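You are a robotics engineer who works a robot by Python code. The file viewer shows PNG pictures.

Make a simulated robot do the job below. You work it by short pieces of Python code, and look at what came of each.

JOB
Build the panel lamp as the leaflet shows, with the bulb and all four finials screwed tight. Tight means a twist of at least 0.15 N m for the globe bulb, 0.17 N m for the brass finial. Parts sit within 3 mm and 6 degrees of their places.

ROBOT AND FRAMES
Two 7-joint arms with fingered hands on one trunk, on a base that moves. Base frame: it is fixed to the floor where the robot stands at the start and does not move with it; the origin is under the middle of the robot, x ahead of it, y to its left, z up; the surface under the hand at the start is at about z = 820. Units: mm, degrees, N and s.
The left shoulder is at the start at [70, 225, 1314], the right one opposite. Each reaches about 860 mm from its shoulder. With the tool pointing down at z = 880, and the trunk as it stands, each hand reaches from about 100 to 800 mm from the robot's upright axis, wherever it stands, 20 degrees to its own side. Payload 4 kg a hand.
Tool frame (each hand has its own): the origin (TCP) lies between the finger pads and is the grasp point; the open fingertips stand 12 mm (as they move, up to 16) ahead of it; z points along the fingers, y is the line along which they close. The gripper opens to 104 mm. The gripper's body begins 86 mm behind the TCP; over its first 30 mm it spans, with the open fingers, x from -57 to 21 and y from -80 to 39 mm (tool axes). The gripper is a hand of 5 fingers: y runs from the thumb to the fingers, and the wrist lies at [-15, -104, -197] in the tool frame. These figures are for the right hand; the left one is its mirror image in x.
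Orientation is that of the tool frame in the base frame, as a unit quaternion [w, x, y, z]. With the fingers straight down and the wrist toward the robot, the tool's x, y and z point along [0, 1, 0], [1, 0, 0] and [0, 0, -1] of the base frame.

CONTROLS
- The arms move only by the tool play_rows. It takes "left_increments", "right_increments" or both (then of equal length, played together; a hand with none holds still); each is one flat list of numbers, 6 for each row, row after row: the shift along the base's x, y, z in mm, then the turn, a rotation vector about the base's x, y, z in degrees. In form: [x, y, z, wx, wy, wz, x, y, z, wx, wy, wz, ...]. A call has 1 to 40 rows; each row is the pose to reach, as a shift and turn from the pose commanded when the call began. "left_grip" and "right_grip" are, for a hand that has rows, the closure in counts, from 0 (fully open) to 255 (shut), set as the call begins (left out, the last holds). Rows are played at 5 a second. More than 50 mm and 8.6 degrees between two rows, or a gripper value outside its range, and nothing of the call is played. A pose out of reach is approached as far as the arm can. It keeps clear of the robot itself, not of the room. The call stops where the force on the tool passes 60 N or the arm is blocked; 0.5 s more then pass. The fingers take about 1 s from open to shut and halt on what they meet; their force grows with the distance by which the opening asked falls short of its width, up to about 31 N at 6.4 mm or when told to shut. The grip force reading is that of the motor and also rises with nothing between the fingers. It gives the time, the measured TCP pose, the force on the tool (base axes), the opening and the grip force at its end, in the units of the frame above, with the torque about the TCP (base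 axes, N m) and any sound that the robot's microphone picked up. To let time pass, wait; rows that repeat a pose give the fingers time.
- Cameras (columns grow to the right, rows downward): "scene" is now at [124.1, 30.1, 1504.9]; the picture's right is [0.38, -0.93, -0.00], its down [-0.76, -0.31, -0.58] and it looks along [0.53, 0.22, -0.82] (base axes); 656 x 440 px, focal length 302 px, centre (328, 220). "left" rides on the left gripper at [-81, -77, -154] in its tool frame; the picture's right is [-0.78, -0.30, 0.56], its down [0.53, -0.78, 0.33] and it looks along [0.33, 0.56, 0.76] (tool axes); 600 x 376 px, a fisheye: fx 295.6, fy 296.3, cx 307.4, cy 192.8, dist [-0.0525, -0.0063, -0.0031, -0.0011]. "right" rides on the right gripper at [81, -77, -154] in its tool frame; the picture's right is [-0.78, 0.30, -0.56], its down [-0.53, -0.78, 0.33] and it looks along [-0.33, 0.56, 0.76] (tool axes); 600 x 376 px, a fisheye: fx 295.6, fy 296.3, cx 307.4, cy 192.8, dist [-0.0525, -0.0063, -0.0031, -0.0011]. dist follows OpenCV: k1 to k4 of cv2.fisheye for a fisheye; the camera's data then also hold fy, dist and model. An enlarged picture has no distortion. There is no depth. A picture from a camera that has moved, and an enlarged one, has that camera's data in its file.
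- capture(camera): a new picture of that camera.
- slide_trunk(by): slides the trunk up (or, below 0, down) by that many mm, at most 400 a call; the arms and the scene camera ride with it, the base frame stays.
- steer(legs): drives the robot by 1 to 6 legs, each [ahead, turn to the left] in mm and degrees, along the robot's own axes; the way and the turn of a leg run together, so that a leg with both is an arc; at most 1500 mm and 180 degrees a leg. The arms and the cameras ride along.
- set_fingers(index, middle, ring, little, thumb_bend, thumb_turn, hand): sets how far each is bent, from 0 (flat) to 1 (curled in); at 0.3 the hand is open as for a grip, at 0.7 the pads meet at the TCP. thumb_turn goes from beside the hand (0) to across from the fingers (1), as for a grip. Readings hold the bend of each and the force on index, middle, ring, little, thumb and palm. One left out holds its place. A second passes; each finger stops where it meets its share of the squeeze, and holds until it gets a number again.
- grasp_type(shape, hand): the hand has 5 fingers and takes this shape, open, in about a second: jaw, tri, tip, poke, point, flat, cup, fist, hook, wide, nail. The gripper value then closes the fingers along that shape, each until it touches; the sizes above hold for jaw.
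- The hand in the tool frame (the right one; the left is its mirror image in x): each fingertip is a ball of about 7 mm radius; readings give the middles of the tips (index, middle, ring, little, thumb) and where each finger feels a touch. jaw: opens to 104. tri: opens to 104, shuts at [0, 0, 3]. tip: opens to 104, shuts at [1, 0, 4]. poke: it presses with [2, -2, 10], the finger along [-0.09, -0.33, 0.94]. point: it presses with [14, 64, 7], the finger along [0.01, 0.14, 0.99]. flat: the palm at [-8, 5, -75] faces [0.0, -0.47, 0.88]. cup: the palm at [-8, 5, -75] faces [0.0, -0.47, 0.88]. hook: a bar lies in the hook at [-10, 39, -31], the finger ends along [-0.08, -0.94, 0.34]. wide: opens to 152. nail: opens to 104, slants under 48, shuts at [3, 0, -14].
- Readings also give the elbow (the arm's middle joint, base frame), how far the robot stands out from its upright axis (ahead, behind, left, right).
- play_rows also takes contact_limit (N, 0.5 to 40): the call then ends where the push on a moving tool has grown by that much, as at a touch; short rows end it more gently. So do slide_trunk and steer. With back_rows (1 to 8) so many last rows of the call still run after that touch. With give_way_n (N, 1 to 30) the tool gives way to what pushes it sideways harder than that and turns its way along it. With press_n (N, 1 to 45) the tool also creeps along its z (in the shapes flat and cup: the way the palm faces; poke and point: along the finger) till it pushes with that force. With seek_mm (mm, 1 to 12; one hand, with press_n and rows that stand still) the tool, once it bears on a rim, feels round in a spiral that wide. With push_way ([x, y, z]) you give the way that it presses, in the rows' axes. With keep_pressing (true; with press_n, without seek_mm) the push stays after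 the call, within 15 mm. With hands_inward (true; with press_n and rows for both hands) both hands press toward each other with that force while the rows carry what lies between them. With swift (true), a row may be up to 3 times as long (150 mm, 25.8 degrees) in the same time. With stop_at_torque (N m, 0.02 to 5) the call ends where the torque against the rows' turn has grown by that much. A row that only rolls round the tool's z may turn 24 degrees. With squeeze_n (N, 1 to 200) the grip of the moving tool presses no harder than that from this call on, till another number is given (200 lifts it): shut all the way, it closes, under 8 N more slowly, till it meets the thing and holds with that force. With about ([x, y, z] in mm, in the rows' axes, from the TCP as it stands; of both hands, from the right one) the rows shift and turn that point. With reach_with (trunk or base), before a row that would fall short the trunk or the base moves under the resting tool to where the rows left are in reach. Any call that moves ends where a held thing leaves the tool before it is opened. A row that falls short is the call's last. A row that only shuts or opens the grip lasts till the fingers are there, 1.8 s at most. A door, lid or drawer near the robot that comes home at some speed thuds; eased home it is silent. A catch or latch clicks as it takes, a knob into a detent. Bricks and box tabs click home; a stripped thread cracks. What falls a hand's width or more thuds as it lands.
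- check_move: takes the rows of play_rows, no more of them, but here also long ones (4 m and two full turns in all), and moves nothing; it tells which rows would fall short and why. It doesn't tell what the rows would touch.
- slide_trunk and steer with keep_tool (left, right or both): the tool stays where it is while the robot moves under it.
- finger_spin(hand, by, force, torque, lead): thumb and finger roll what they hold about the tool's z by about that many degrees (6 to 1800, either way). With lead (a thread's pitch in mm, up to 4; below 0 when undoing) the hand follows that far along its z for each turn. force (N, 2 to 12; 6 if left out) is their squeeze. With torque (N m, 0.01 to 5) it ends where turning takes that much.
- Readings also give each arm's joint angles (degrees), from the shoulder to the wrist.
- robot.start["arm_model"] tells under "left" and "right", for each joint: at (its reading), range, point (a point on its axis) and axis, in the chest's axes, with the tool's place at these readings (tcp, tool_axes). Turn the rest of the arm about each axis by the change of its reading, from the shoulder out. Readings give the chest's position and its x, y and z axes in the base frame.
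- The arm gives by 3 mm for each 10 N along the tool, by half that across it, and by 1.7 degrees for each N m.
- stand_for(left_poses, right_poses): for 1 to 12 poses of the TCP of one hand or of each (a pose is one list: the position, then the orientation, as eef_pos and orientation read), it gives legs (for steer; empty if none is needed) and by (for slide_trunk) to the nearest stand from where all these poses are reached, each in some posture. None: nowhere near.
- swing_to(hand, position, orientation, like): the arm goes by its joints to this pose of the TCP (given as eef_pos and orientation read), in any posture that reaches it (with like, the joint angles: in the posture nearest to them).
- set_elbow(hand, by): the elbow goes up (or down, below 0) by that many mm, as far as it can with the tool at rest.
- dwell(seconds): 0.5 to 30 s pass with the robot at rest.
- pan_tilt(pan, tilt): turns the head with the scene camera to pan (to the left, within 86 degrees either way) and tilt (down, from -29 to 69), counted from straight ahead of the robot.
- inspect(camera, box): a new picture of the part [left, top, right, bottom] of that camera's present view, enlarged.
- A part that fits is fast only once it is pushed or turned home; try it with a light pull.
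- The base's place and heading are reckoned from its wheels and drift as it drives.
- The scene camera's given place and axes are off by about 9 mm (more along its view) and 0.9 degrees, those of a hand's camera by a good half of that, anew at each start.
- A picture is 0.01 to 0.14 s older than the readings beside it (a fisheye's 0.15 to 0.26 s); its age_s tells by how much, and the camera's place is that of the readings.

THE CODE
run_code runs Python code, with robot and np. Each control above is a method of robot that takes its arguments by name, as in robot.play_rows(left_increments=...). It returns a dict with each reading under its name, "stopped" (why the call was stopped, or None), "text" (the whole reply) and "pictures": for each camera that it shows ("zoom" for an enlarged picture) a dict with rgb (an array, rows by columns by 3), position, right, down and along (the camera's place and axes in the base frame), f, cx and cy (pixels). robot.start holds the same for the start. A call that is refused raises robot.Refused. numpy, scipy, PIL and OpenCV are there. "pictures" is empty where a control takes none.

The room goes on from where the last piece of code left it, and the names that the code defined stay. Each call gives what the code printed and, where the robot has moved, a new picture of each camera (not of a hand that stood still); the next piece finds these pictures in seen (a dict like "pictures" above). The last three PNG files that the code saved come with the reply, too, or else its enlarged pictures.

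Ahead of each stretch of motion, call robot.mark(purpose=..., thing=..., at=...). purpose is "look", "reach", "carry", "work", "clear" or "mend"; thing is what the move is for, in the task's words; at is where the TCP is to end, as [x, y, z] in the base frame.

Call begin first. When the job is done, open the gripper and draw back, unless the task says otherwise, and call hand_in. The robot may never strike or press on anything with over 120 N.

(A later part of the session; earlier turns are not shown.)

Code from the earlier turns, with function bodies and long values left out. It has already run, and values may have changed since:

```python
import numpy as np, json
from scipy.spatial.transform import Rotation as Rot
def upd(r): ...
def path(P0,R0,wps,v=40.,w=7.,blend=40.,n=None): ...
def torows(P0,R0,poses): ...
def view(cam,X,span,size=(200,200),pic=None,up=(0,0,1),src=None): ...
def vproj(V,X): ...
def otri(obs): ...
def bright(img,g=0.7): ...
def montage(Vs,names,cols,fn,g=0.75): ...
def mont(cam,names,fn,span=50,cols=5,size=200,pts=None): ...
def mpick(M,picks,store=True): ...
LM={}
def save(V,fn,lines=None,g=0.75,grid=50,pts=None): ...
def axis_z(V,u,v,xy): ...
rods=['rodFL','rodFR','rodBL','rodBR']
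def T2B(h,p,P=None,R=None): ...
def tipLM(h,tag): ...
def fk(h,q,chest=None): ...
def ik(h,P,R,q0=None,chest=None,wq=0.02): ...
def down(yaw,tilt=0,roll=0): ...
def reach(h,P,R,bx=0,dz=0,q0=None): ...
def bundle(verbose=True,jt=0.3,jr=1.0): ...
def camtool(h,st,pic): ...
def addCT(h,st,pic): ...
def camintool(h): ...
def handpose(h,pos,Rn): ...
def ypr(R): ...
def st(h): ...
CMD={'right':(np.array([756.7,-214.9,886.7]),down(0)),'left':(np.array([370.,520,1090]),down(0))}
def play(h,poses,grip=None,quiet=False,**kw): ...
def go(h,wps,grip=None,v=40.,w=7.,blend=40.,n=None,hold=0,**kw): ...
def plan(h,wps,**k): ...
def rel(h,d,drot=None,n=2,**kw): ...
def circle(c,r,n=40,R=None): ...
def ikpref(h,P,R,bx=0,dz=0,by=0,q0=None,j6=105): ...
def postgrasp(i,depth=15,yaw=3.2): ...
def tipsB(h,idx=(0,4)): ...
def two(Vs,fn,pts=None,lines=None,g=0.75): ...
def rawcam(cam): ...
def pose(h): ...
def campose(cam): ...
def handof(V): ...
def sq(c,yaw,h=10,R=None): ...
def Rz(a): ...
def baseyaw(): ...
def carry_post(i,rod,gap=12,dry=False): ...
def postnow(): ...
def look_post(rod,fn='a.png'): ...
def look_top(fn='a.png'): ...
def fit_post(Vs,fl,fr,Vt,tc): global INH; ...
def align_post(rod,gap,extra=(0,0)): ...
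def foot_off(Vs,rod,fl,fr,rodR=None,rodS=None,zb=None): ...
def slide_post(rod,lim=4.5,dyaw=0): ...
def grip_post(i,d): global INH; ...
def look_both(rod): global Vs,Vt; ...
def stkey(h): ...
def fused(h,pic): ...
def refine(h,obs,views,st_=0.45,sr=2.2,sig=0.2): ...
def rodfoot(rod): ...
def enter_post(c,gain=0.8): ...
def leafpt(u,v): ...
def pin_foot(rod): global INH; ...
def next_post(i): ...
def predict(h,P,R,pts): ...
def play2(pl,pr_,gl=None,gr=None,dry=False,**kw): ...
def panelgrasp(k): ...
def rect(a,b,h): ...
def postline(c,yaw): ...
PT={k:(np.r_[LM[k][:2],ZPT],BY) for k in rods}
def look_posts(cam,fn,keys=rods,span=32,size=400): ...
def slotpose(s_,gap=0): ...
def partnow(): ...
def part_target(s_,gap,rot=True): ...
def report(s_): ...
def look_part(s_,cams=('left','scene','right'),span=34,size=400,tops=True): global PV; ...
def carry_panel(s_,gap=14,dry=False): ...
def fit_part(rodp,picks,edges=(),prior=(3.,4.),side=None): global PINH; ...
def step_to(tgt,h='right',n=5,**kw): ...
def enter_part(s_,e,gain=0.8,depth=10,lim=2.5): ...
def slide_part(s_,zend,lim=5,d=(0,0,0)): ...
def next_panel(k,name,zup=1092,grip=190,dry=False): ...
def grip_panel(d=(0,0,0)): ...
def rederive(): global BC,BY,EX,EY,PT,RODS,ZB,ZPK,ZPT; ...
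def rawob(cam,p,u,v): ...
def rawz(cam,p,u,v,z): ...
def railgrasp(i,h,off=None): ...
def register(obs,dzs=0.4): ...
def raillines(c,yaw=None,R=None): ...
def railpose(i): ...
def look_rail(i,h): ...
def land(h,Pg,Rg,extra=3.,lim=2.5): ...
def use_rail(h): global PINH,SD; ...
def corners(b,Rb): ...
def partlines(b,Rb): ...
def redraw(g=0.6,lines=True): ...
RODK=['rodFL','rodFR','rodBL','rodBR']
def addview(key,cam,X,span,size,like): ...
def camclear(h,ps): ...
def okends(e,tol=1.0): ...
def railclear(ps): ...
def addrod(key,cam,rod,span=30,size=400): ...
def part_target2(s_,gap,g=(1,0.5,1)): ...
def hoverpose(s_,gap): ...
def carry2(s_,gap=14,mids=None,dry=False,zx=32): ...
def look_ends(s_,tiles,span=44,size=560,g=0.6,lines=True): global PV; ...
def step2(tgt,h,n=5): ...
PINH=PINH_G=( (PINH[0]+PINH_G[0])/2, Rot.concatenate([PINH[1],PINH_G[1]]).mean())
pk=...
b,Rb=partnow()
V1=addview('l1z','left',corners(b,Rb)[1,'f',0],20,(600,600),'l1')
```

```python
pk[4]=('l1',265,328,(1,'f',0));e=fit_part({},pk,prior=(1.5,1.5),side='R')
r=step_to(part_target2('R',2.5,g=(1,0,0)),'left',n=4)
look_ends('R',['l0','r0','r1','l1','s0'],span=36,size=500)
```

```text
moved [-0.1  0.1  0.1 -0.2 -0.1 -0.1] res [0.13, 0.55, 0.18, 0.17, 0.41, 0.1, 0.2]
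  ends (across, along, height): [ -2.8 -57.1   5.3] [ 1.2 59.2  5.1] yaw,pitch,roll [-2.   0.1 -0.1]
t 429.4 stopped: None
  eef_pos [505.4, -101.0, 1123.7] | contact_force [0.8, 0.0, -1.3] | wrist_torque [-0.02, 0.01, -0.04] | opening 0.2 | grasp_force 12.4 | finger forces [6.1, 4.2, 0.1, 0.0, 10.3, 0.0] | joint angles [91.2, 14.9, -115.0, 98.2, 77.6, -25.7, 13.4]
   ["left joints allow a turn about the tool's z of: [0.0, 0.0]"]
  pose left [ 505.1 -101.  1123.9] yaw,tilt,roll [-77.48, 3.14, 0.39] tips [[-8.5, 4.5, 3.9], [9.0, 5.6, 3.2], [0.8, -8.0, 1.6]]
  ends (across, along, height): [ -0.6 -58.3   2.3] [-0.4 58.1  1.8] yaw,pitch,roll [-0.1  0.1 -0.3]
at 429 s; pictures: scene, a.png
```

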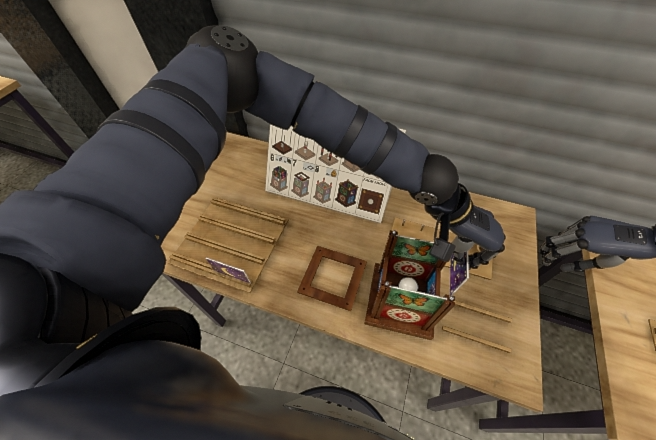

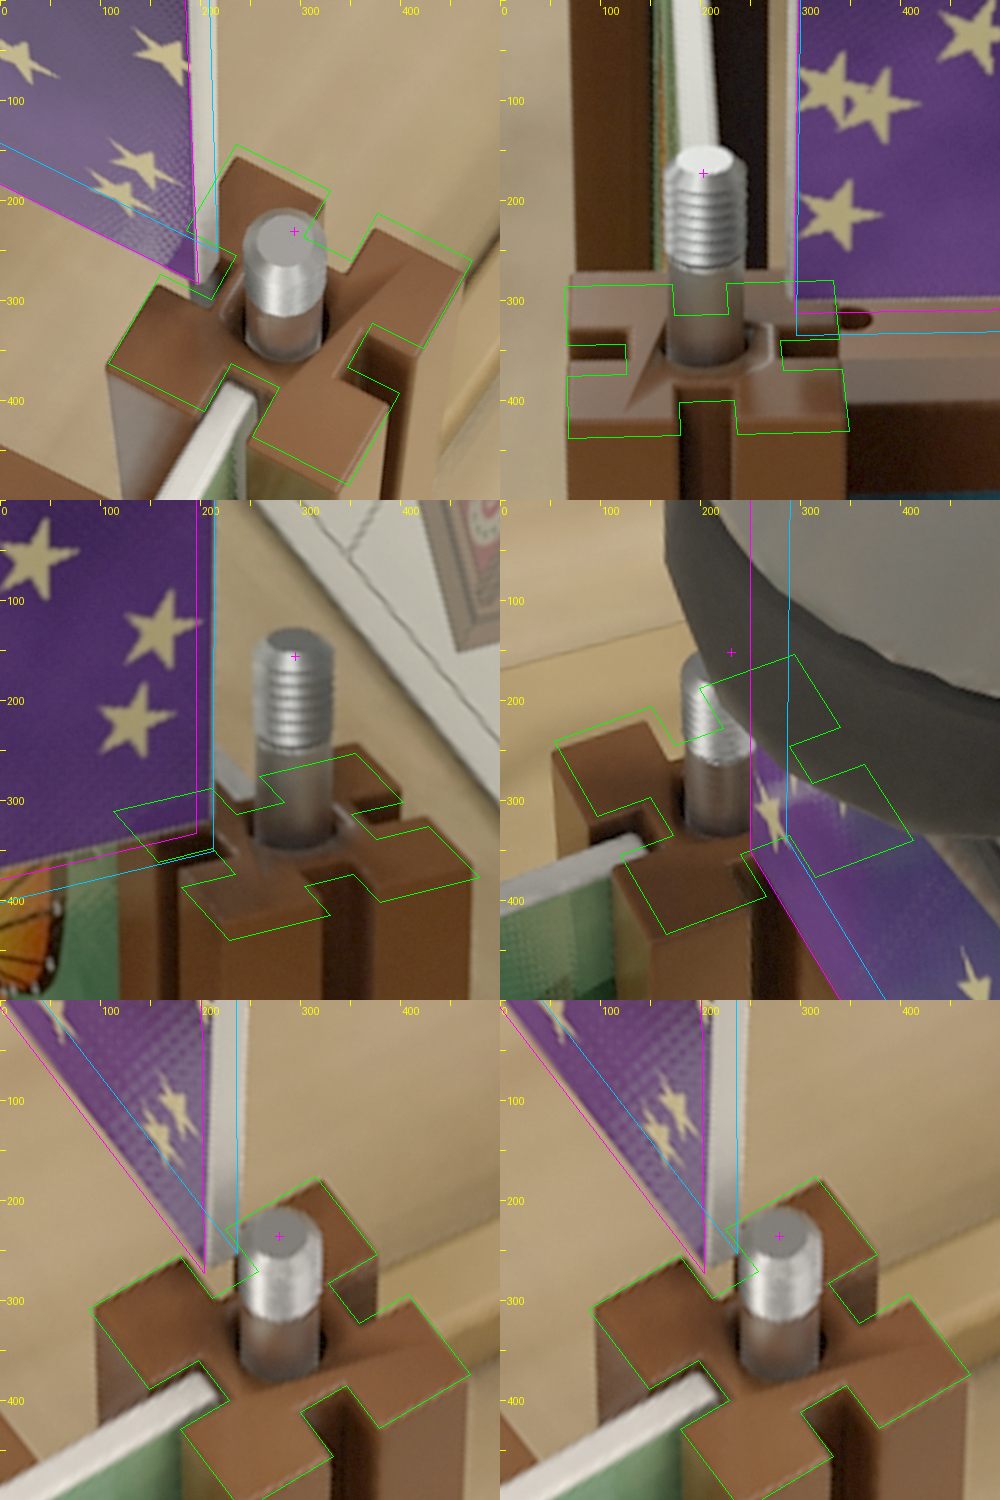

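```python
pk=[('l0',196,285,(0,'f',0)),('l0',220,254,(0,'b',0)),('r0',295,302,(0,'b',0)),('r1',210,317,(1,'b',0)),('l1',250,348,(1,'f',0)),('s0',205,270,(0,'f',0)),('s0',240,250,(0,'b',0))]
e=fit_part({'l0':(286,239),'r0':(206,160),'r1':(293,141),'s0':(280,235),'l1':(222,166)},pk,prior=(1.5,1.),side='R')
if okends(e,1.0):
    r=enter_part('R',e,gain=0.6,depth=12)
    look_ends('R',['l0','r0','r1','s0'],span=50,size=450)
```

```text
refine left [-0.4 -0.5  1.3  0.1 -1.7 -1.4] cost 3.2
refine right [-0.1 -0.7 -0.5 -1.4  0.5 -0.2] cost 1.2
scene shift [-0.1  0.  -0. ]
moved [-0.3  0.1  0.5  0.1 -0.1 -0.2] res [0.18, 0.33, 0.18, 0.1, 0.03, 0.23, 0.14]
  ends (across, along, height): [ -0.7 -58.8   3.8] [ 0.1 57.6  3.8] yaw,pitch,roll [-0.4  0.2 -0. ]
corr [ 0.4 -0.1  0. ] 0.23
t 431.2 stopped: None
  eef_pos [505.2, -102.4, 1108.1] | contact_force [0.1, 0.6, -0.3] | wrist_torque [0.01, -0.02, 0.01] | opening 0.2 | grasp_force 12.5 | finger forces [6.1, 4.2, 0.0, 0.0, 10.5, 0.0] | joint angles [89.2, 14.4, -115.6, 96.8, 75.9, -24.9, 13.4]
   ["left joints allow a turn about the tool's z of: [0.0, 0.0]"]
  pose left [ 505.  -102.6 1108.1] yaw,tilt,roll [-77.52, 3.18, 0.41] tips [[-8.5, 4.5, 3.9], [9.0, 5.6, 3.2], [0.8, -8.0, 1.6]]
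  ends (across, along, height): [  0.5 -58.8 -13.1] [  1.2  57.6 -13.4] yaw,pitch,roll [-0.3  0.1 -0.1]
at 431 s; pictures: scene, left, a.png
```

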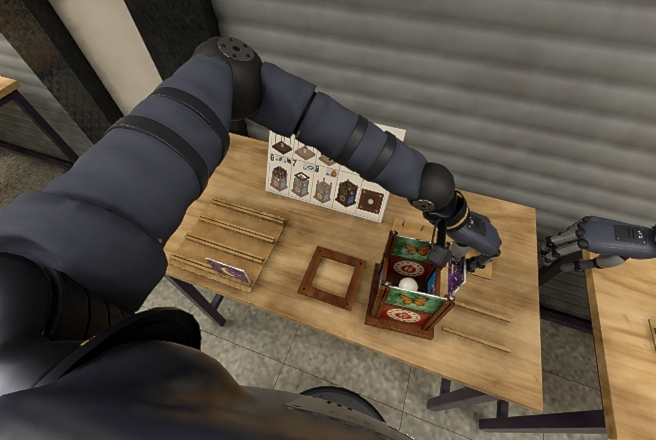

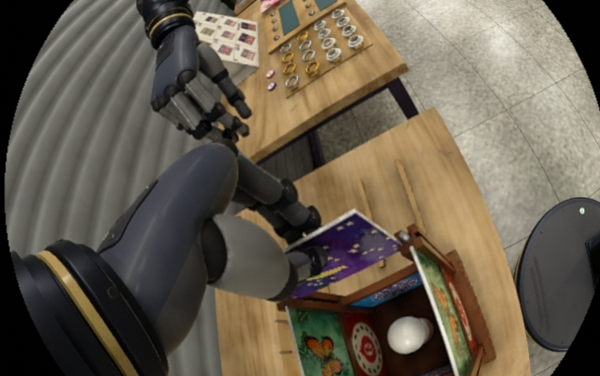

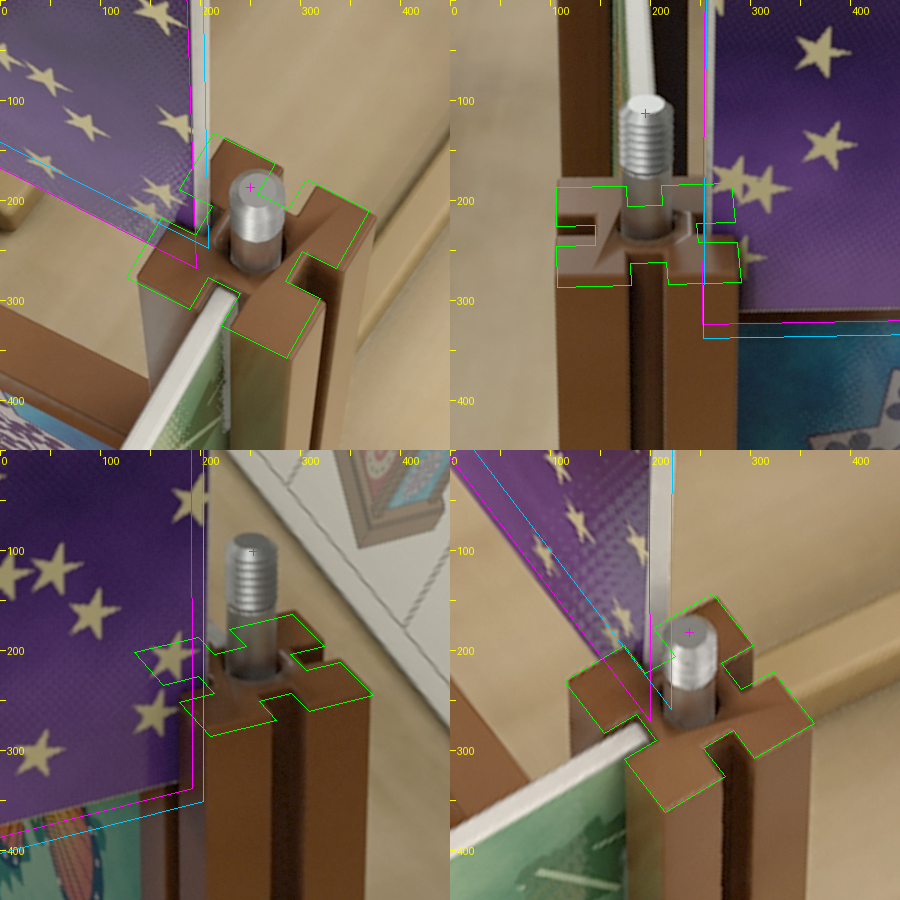

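```python
r=slide_part('R',953,lim=4)
```

```text
t 435.7 stopped: stopped in row 9 (left hand): the force on the tool changed by as much as was asked; the commanded pose now lies on the row's line, as far along as the tool got
  eef_pos [505.2, -101.3, 1030.7] | contact_force [-0.3, 1.0, 1.2] | wrist_torque [-0.01, -0.01, -0.02] | opening 0.9 | grasp_force 11.9 | finger forces [6.2, 4.0, 0.0, 0.0, 10.7, 0.0] | joint angles [79.5, 12.6, -116.8, 89.4, 69.3, -21.4, 12.0]
   ["left joints allow a turn about the tool's z of: [0.0, -150.0]", "stopped in row 9 (left hand): the force on the tool changed by as much as was asked; the commanded pose now lies on the row's line, as far along as the tool got"]
  pose left [ 505.  -101.3 1030.7] yaw,tilt,roll [-77.5, 3.23, 0.44] tips [[-6.6, 3.8, 4.4], [9.0, 5.6, 3.2], [0.7, -9.4, 2.1]]
bottom z 953.8 wanted 953
  ends (across, along, height): [ -0.7 -58.4 -90.6] [ -0.1  58.  -90.7] yaw,pitch,roll [-0.3  0.1 -0.1]
at 436 s; pictures: scene, left, a.png
```

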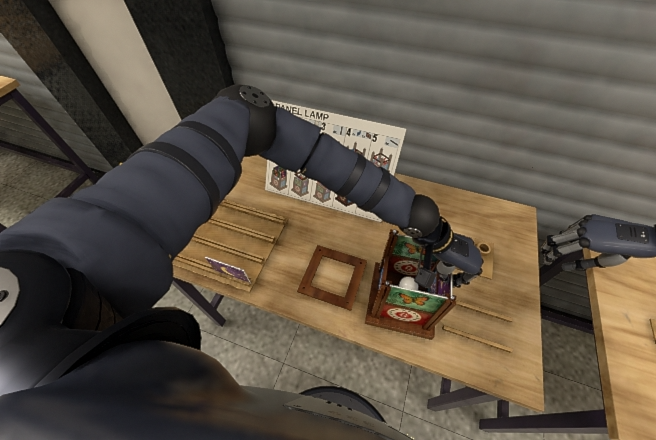

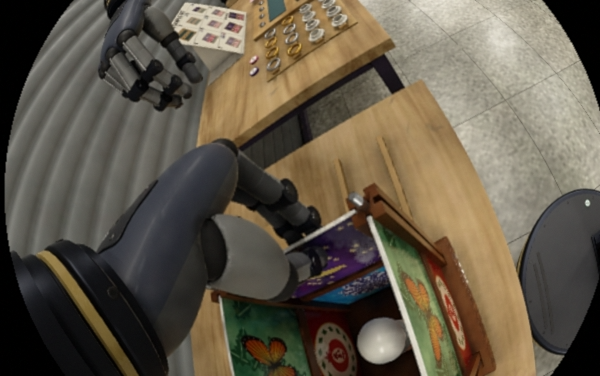

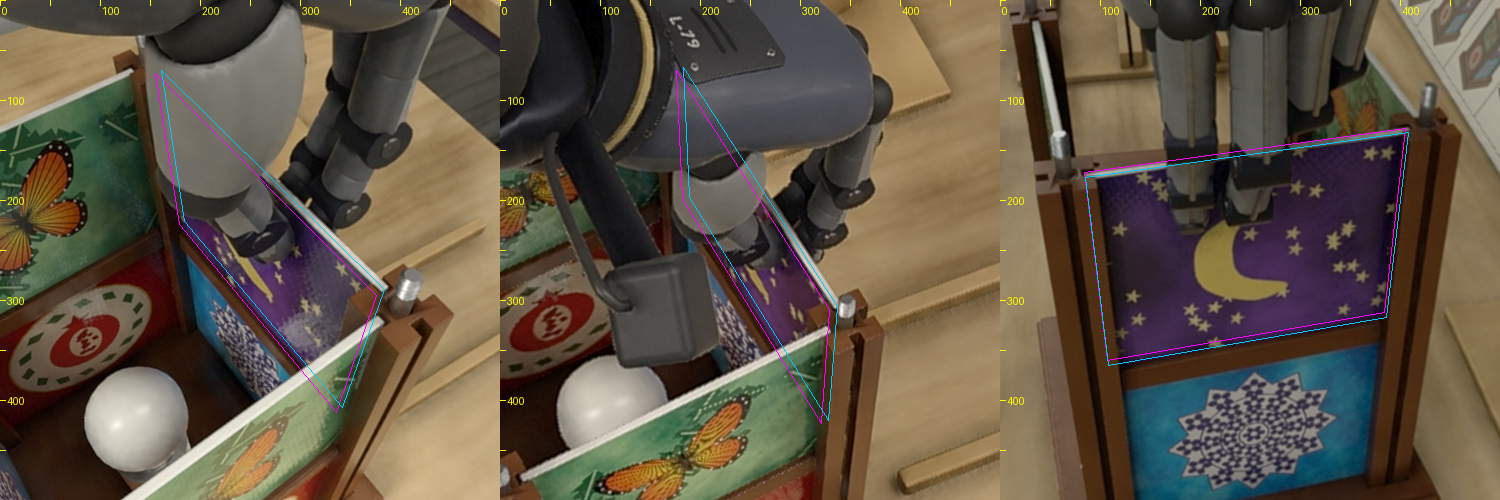

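```python
PINH=PINH_G=( (PINH[0]+PINH_G[0])/2, Rot.concatenate([PINH[1],PINH_G[1]]).mean())
r=next_panel('p0','purple upper panel',zup=1092)
```

```text
23 every row is in reach
t 441.7 stopped: None
  eef_pos [384.8, 416.8, 906.6] | contact_force [-0.7, -0.2, 0.0] | wrist_torque [0.0, -0.02, 0.02] | opening 25.0 | grasp_force 0.1 | finger forces [0.0, 0.0, 0.0, 0.0, 0.0, 0.1] | joint angles [48.8, 76.7, -116.9, 103.6, -27.1, -32.1, 123.1]
   ["left joints allow a turn about the tool's z of: [20.0, -150.0]"]
  pose left [385.1 417.8 906.7] yaw,tilt,roll [3.6, -0.22, -0.07] tips [[-9.6, 20.1, 4.0], [9.0, 20.4, 4.8], [0.2, -21.4, 3.7]]
off [-0.4 -0.5  0.2]
at 442 s; pictures: scene, left, a.png
```

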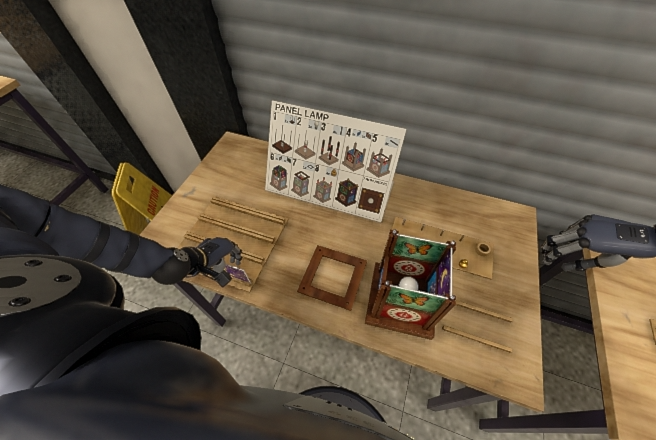

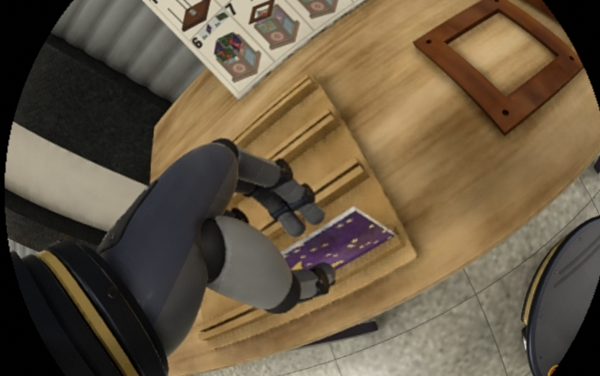

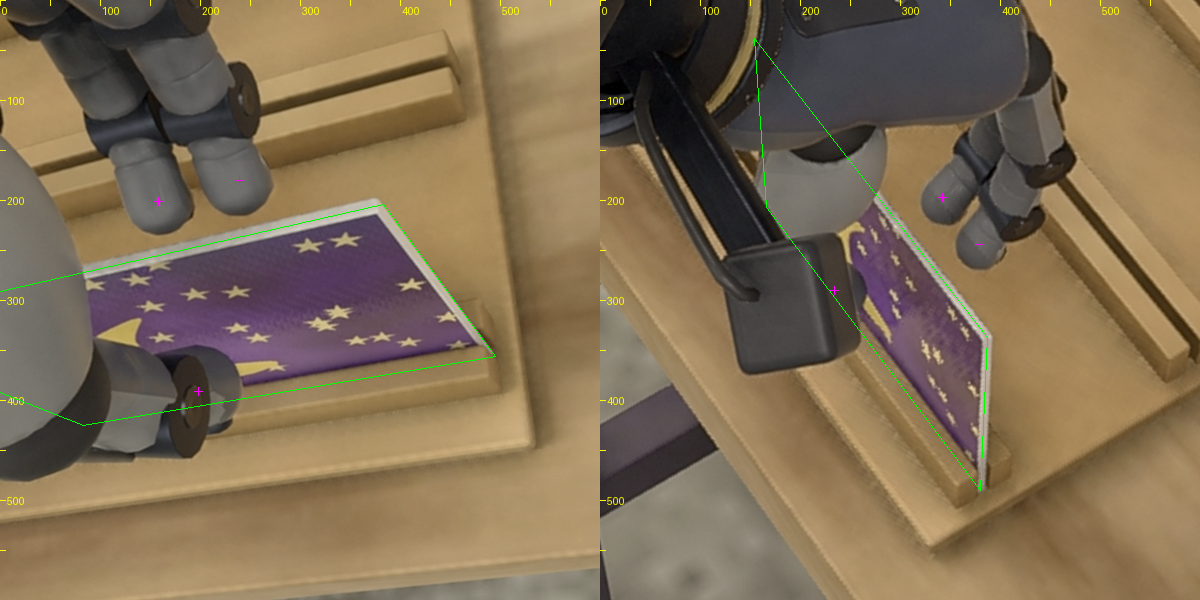

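```python
ok=grip_panel();print(ok)
if ok:
    r=carry2('L',14,[(475,230,-45,0.45),(488,110,-2,0.85)],zx=32)
    if r:
        look_ends('L',['l0','r0','r1','l0t','s0','l1'],span=40,size=500)
        Vs=[addrod('rFR','right','rodFR'),addrod('rBR','right','rodBR'),addrod('lFR','left','rodFR'),addrod('s1','scene','rodBL')]
        two(Vs,'b.png',lines=[postline(*PT[k]) for k in rods]+partlines(*partnow()),pts=[LM[k] for k in RODK],g=0.65)
```

```text
t 443.2 stopped: None
  eef_pos [384.8, 417.0, 906.5] | contact_force [-0.1, 0.4, 0.8] | wrist_torque [-0.02, -0.02, -0.05] | opening 0.2 | grasp_force 12.4 | finger forces [5.8, 5.2, 0.0, 0.0, 10.8, 0.1] | joint angles [48.8, 76.7, -116.9, 103.7, -27.1, -32.1, 123.0]
   ["left joints allow a turn about the tool's z of: [20.0, -150.0]"]
  pose left [385.1 418.  906.6] yaw,tilt,roll [3.6, -0.23, -0.07] tips [[-8.6, 6.3, 3.6], [8.9, 6.3, 4.3], [-0.6, -7.3, 3.3]]
True
18 every row is in reach
t 447.5 stopped: None
  eef_pos [484.5, 28.0, 1135.4] | contact_force [0.2, 0.0, -0.8] | wrist_torque [-0.04, 0.0, -0.02] | opening 0.2 | grasp_force 12.1 | finger forces [5.6, 5.6, 0.0, 0.0, 11.3, 0.1] | joint angles [82.8, 41.8, -102.9, 115.1, 77.3, -36.1, -2.5]
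   ["left joints allow a turn about the tool's z of: [180.0, -150.0]"]
  pose left [ 484.6   28.2 1135.7] yaw,tilt,roll [-77.42, 3.3, 1.57] tips [[-8.7, 4.9, 3.4], [8.9, 6.3, 4.3], [-0.6, -7.3, 3.3]]
  ends (across, along, height): [ -0.3 -57.6  13.9] [ 0.1 58.8 14.7] yaw,pitch,roll [-0.2 -0.1  0.4]
at 448 s; pictures: scene, left, a.png, b.png
```

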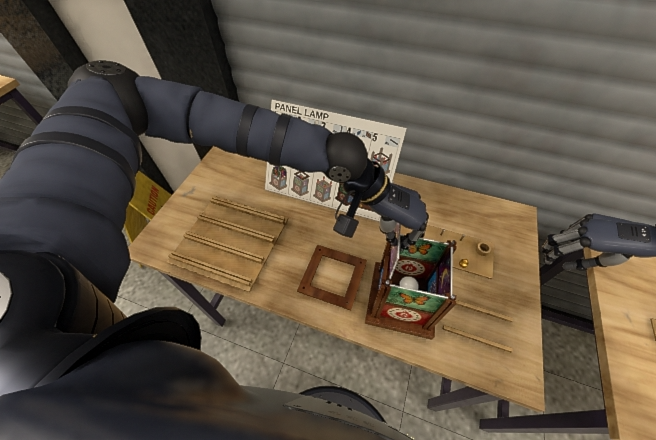

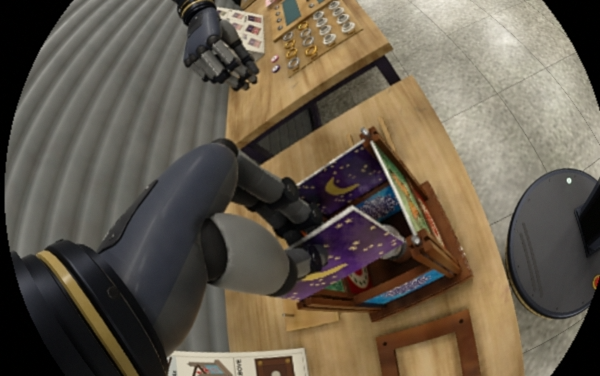

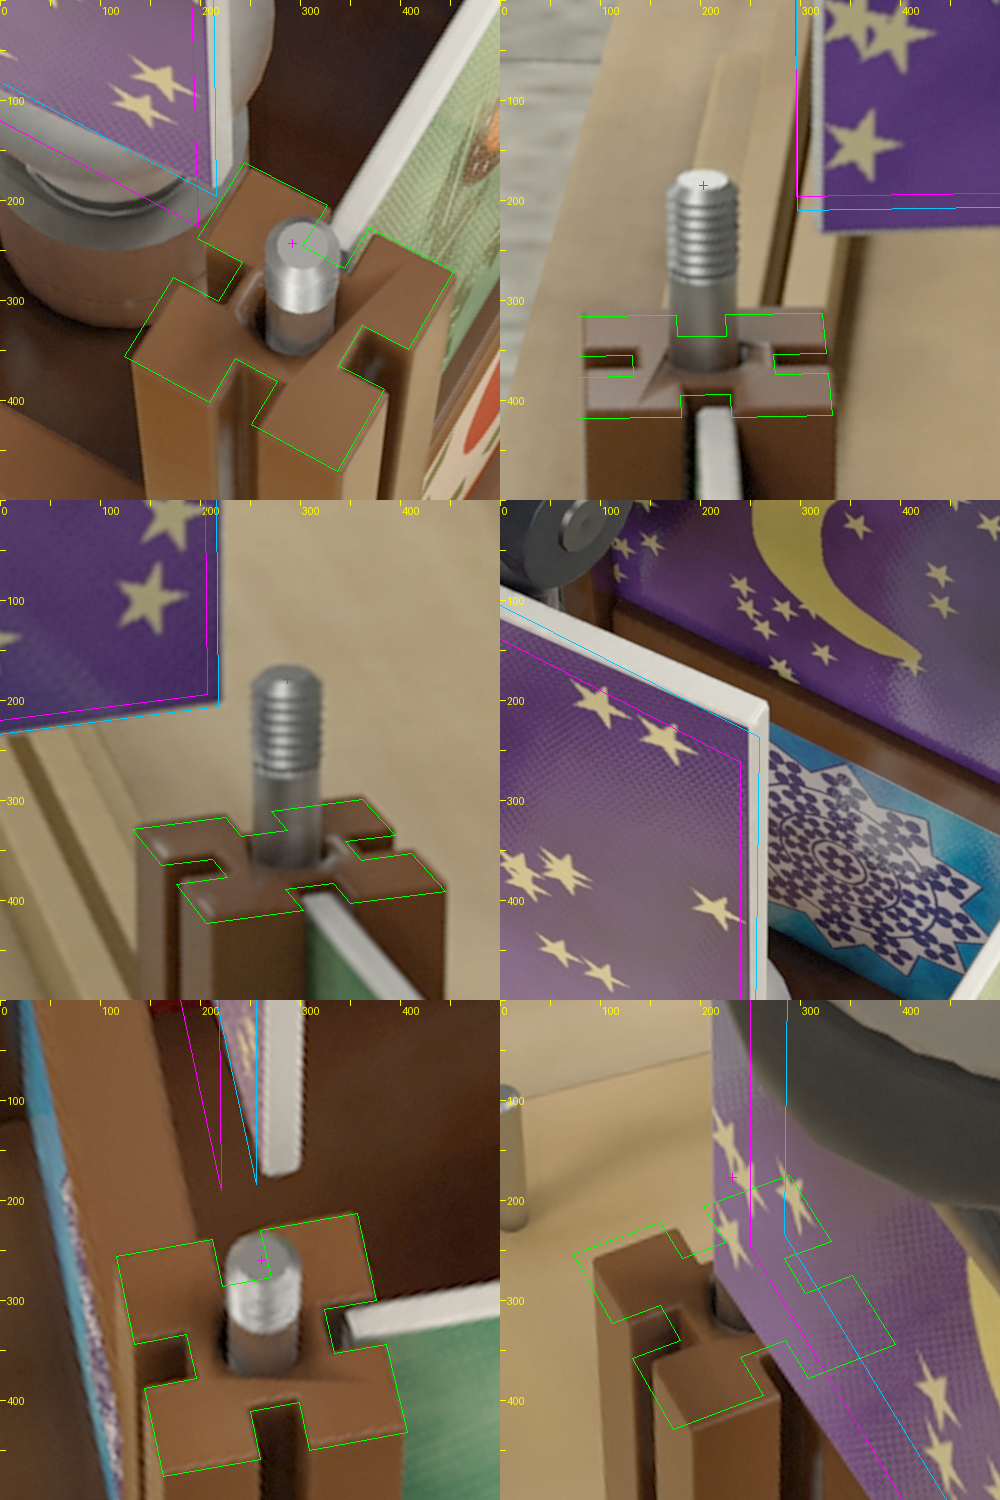

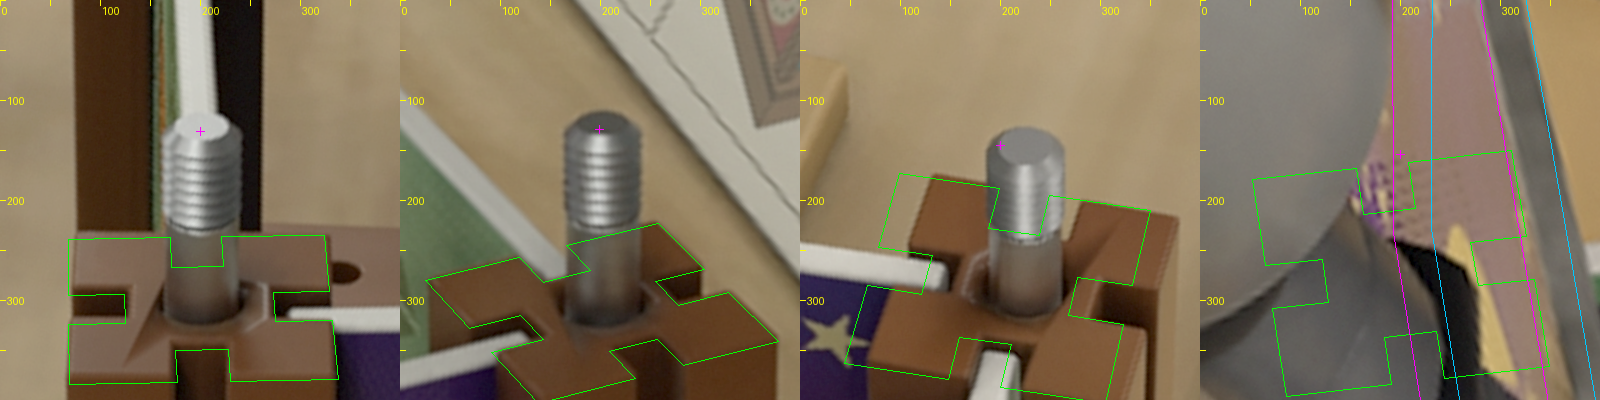

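```python
pk=[('l0',213,190,(0,'f',0)),('l0',235,161,(0,'b',0)),('r0',322,233,(0,'b',0)),('r1',220,203,(1,'b',0)),
 ('l0t',249,228,(0,'f',1)),('l0t',269,202,(0,'b',1)),('s0',262,177,(0,'f',0)),('s0',301,171,(0,'b',0)),('l1',213,283,(1,'f',0))]
ed=[('l0t',5,88,(0,'b',1),(1,'b',1))]
e=fit_part({'l0':(303,246),'r0':(203,181),'r1':(287,175),'s0':(263,258),'rFR':(202,125),'rBR':(203,123),'lFR':(226,146)},pk,ed,side='L')
```

```text
refine left [ 0.8  0.6 -0.2 -0.4 -0.8  6.3] cost 6.6
refine right [-0.4 -0.  -0.7  0.7 -0.5 -1.1] cost 1.2
scene shift [-0.2  0.2 -0.1]
moved [ 1.1 -0.1 -1.5  0.   0.7  3.5] res [0.44, 0.06, 0.34, 0.47, 0.2, 0.07, 0.38, 0.64, 0.44, 0.06]
  ends (across, along, height): [  3.1 -56.2  12.9] [-4.2 59.9 12.4] yaw,pitch,roll [ 3.6 -0.  -0.2]
at 448 s; pictures: none, as the robot has not moved
```

```python
r=step2(part_target2('L',4,g=(1,0.8,1)),'left')
look_ends('L',['l0','r0','r1','l1','s0'],span=36,size=500)
```

```text
t 448.8 stopped: None
  eef_pos [484.4, 27.9, 1126.9] | contact_force [-0.3, -0.3, 0.0] | wrist_torque [-0.02, -0.02, -0.03] | opening 0.2 | grasp_force 12.3 | finger forces [5.8, 5.6, 0.1, 0.0, 11.3, 0.1] | joint angles [81.9, 41.3, -103.3, 113.6, 81.2, -35.4, -9.3]
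   ["left joints allow a turn about the tool's z of: [180.0, -160.0]"]
  pose left [ 483.4   28.  1127.2] yaw,tilt,roll [-80.71, 3.33, 1.63] tips [[-8.7, 4.9, 3.4], [8.9, 6.3, 4.3], [-0.6, -7.3, 3.3]]
  ends (across, along, height): [  1.  -58.4   4.5] [ 1.1 58.   4. ] yaw,pitch,roll [-0.  -0.  -0.2]
at 449 s; pictures: scene, left, a.png
```

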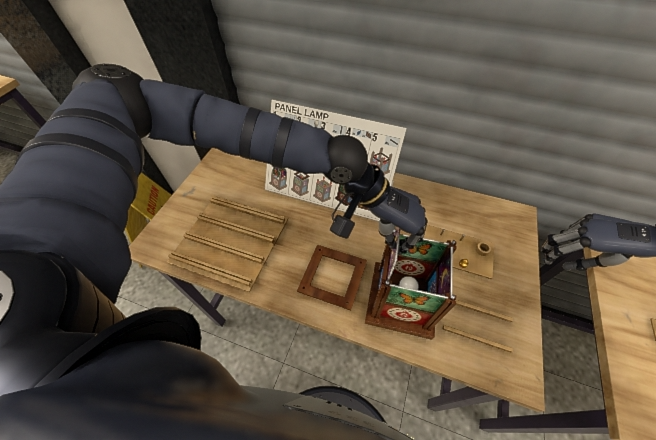

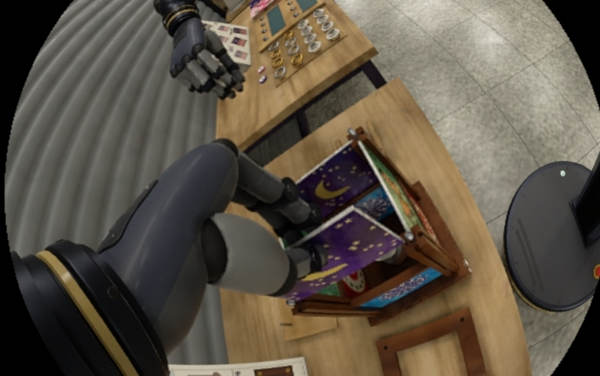

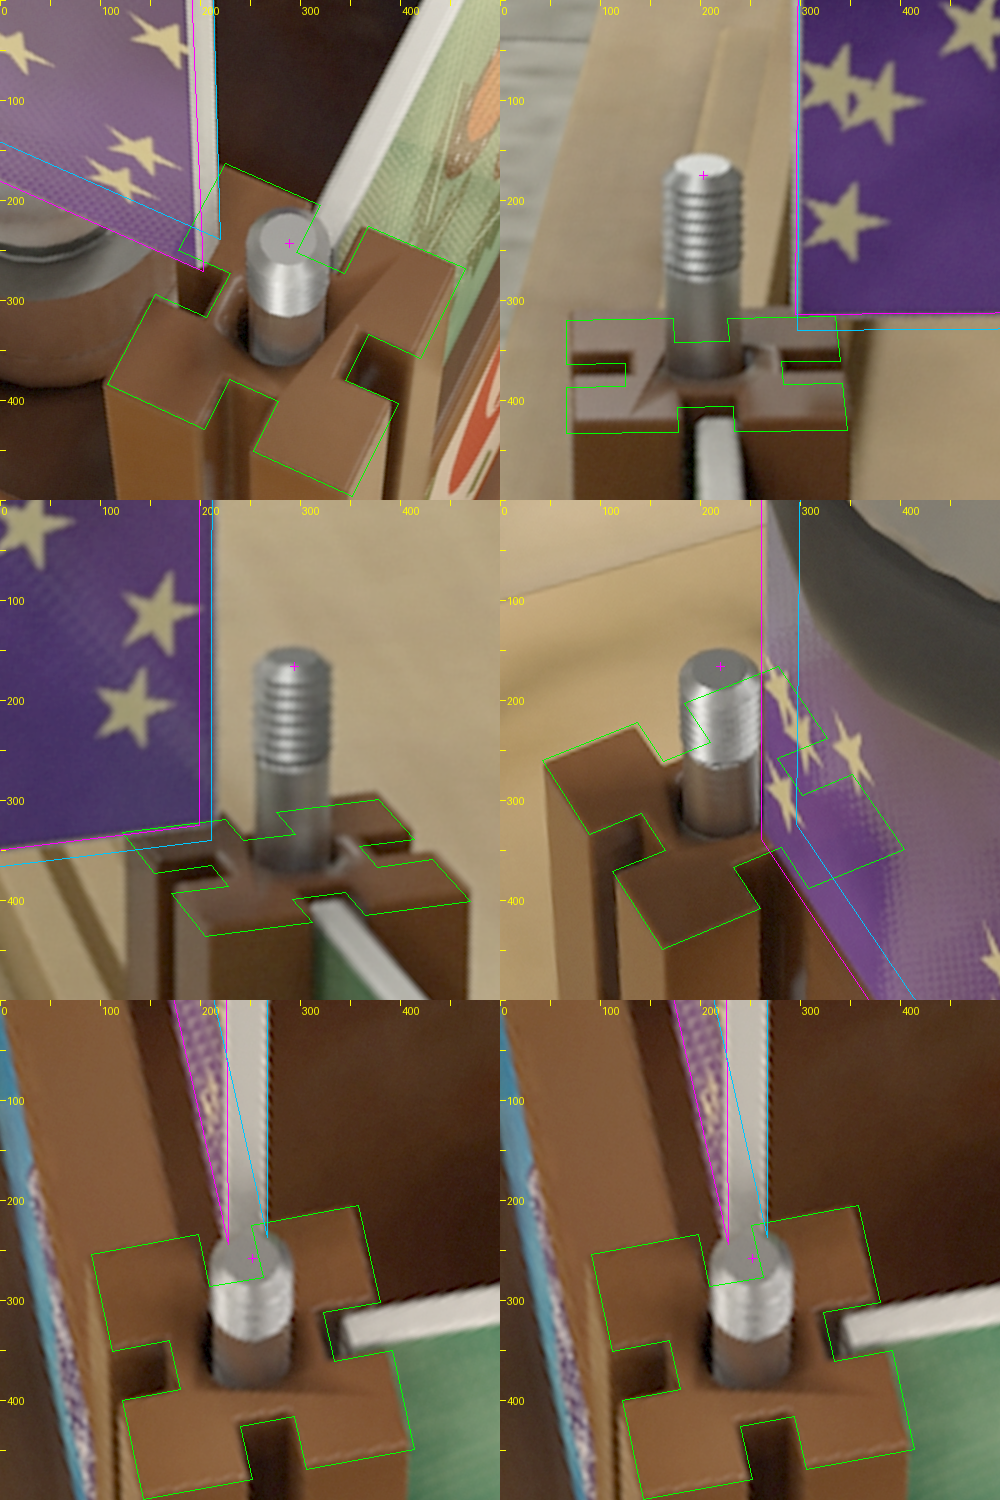

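```python
pk=[('l0',198,268,(0,'f',0)),('l0',221,238,(0,'b',0)),('r0',302,316,(0,'b',0)),('r1',213,322,(1,'b',0)),('l1',263,333,(1,'f',0))]
ed=[('s0',222,100,(0,'f',0),(0,'f',1)),('s0',266,100,(0,'b',0),(0,'b',1))]
e=fit_part({'l0':(288,238),'r0':(203,165),'r1':(292,157),'s0':(251,258),'l1':(221,169)},pk,ed,prior=(1.5,1.),side='L')
if okends(e,1.3):
    r=enter_part('L',e,gain=0.8,depth=12)
    look_ends('L',['l0','r0','r1','s0'],span=50,size=450)
```

```text
refine left [-0.5  0.3  0.5  0.4 -1.3 -1.8] cost 1.4
refine right [ 0.1 -0.4 -0.3 -1.  -0.3 -0.1] cost 0.4
scene shift [-0.  -0.1 -0. ]
moved [ 0.4 -0.4 -0.1  0.1 -0.1 -0.1] res [0.07, 0.4, 0.23, 0.07, 0.08, 0.09, 0.17]
  ends (across, along, height): [  0.8 -58.2   4.7] [ 1.2 58.2  4.7] yaw,pitch,roll [-0.2  0.1 -0. ]
corr [-0.1  0.8  0. ] 0.16
t 450.7 stopped: None
  eef_pos [482.6, 28.7, 1110.7] | contact_force [0.3, -0.4, -0.9] | wrist_torque [-0.03, 0.04, 0.03] | opening 0.2 | grasp_force 11.9 | finger forces [5.6, 5.6, 0.1, 0.0, 11.2, 0.1] | joint angles [80.0, 41.0, -103.9, 112.3, 79.7, -34.1, -9.9]
   ["left joints allow a turn about the tool's z of: [180.0, -160.0]"]
  pose left [ 482.8   29.1 1110.6] yaw,tilt,roll [-80.69, 3.31, 1.62] tips [[-8.7, 4.9, 3.4], [8.9, 6.3, 4.3], [-0.6, -7.3, 3.3]]
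  ends (across, along, height): [ -0.  -58.4 -12.3] [  0.2  58.  -12.5] yaw,pitch,roll [-0.1  0.1 -0.1]
at 451 s; pictures: scene, left, a.png
```

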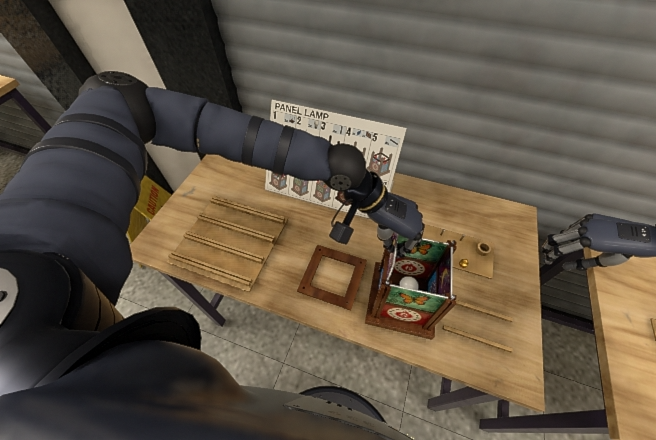

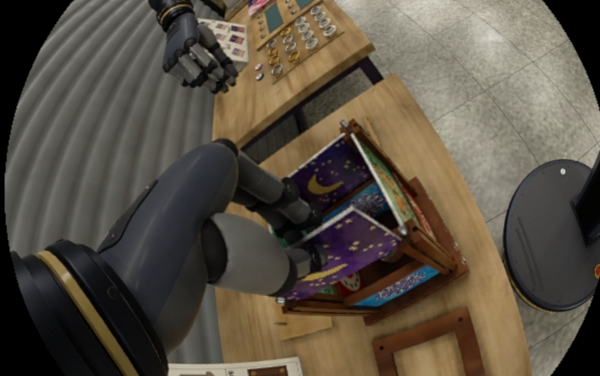

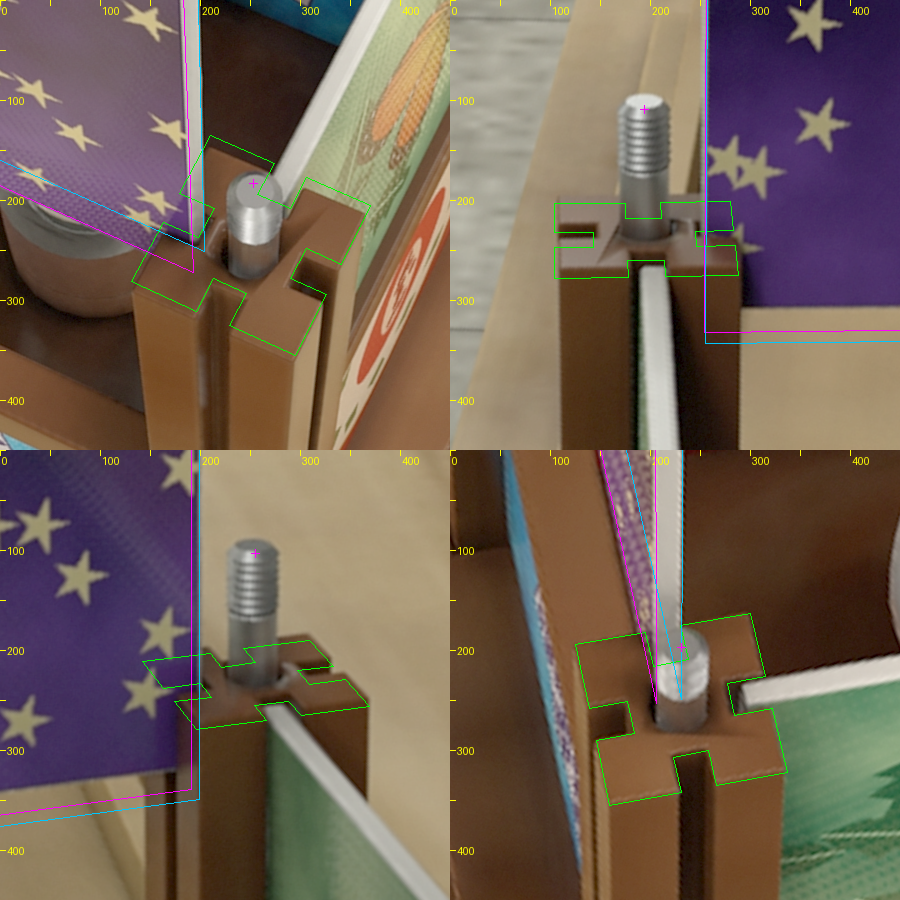

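```python
r=slide_part('L',953,lim=4)
```

```text
t 455.2 stopped: stopped in row 9 (left hand): the force on the tool changed by as much as was asked; the commanded pose now lies on the row's line, as far along as the tool got
  eef_pos [483.0, 28.1, 1032.4] | contact_force [-0.4, 0.0, 0.3] | wrist_torque [0.02, -0.02, 0.01] | opening 0.2 | grasp_force 11.9 | finger forces [5.8, 6.0, 0.0, 0.1, 11.9, 0.0] | joint angles [71.2, 37.5, -106.9, 104.1, 74.4, -27.2, -13.1]
   ["left joints allow a turn about the tool's z of: [0.0, 0.0]", "stopped in row 9 (left hand): the force on the tool changed by as much as was asked; the commanded pose now lies on the row's line, as far along as the tool got"]
  pose left [ 483.1   28.2 1032.8] yaw,tilt,roll [-80.7, 3.35, 1.62] tips [[-8.7, 4.9, 3.4], [8.7, 3.9, 3.8], [0.7, -6.9, 2.6]]
bottom z 954.3 wanted 953
  ends (across, along, height): [  1.  -58.2 -90.1] [  1.2  58.2 -90.3] yaw,pitch,roll [-0.1  0.1 -0.1]
at 455 s; pictures: scene, left, a.png
```

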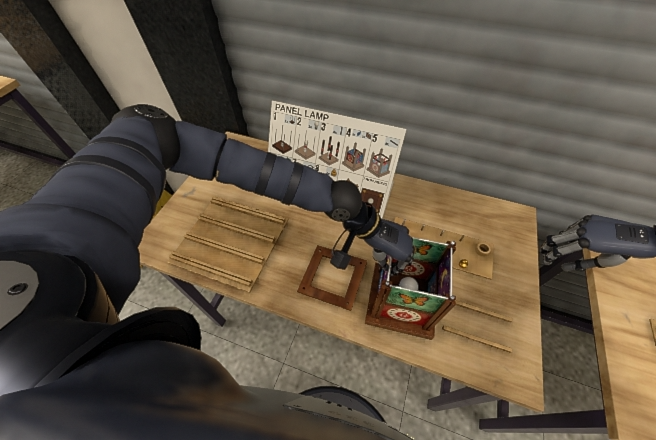

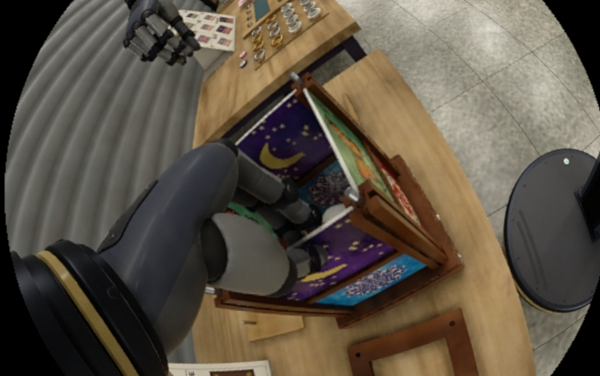

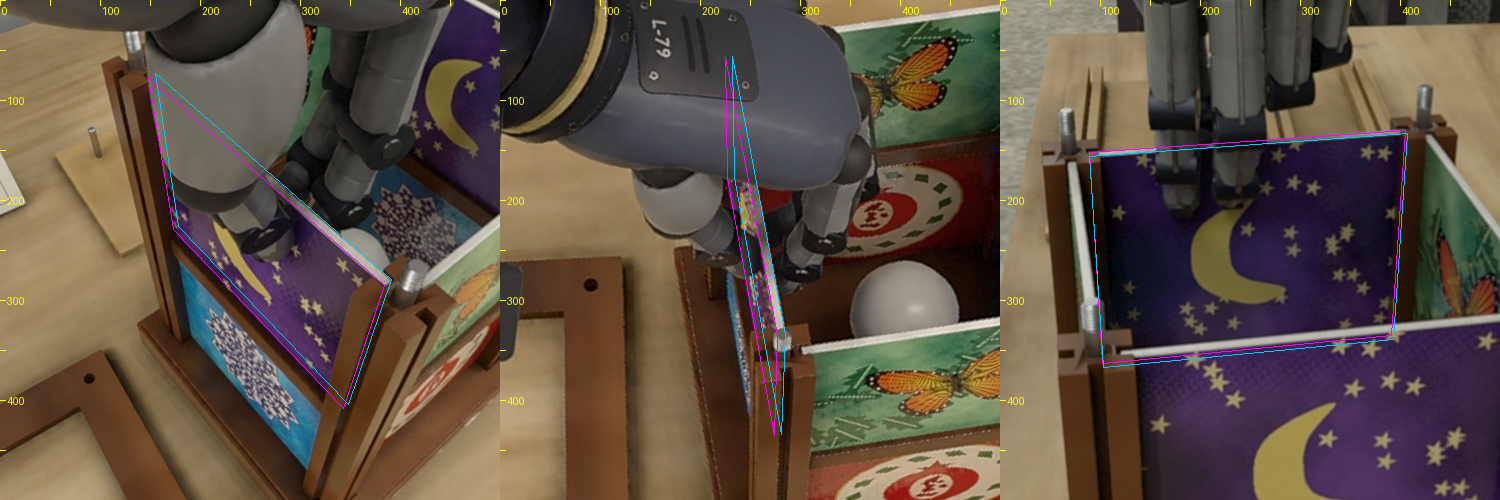

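```python
FH=['fhFL','fhFR','fhBL','fhBR']
FC=np.mean([LM[k] for k in FH],0);d=(LM['fhBL']+LM['fhBR']-LM['fhFL']-LM['fhFR']);d2=(LM['fhFL']+LM['fhBL']-LM['fhFR']-LM['fhBR'])
FY=(np.degrees(np.arctan2(d[1],d[0]))+np.degrees(np.arctan2(-d2[0],d2[1])))/2;print(FC,FY,np.linalg.norm(d)/2,np.linalg.norm(d2)/2,[LM[k] for k in FH])
FT=7.0;FO=80.;FI=52.
def framelines(c,R,holes=True,bottom=True):
    L=[];sqr=np.array([(1,1,0),(1,-1,0),(-1,-1,0),(-1,1,0),(1,1,0)],float)
    L.append((c+R.apply(sqr*FO),(255,0,255)));L.append((c+R.apply(sqr*FI),(255,0,255)))
    if bottom: L.append((c+R.apply(sqr*FO-[0,0,FT]),(0,200,255)))
    a=np.linspace(0,2*np.pi,25)
    if holes:
        for s in sqr[:4]: L.append((c+R.apply(s*65+np.column_stack([3.5*np.cos(a),3.5*np.sin(a),0*a])),(255,255,0)))
    return L
Vs=[view('scene',FC+Rz(FY).apply(q),50,(450,450)) for q in ((-68,68,0),(-68,-68,0),(68,68,0),(0,66,0))]
two(Vs,'a.png',lines=framelines(FC,Rz(FY)),g=0.6)
Pg=FC+Rz(FY).apply([0,66,0]);Pg[2]=815;Rg=down(FY-90)
P,R=CMD['left']
wp=[(np.r_[P[:2],1088],R),(np.array([494,160,1085.]),Rg),(Pg+[0,0,150],Rg),(Pg,Rg)]
ps=path(P,R,wp,v=36,w=7.5,blend=25)
print(robot.check_move(left_increments=torows(P,R,ps))['text'])
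print(ikpref('left',Pg,Rg,47,128))
```

```text
[503.8 170.  828.1] 3.178657739969654 129.99680551541346 130.0214497974717 [array([435.3, 231.3, 828.1]), array([442.6, 101.4, 828.2]), array([565.1, 238.5, 828.1]), array([572.3, 108.6, 828.1])]
every row is in reach
left fingertips at the last pose, as now bent (base frame): [[491.0, 231.0, 810.0], [509.0, 232.0, 810.0], [524.0, 242.0, 880.0], [536.0, 243.0, 885.0], [500.0, 243.0, 811.0]]
(array([  18. ,   20.1,  -17. ,   51.7,   65.9,  -69.6, -102. ]), 0.0, array([ 231.6,  332.9, 1151.4]))
at 455 s; pictures: scene, a.png
```

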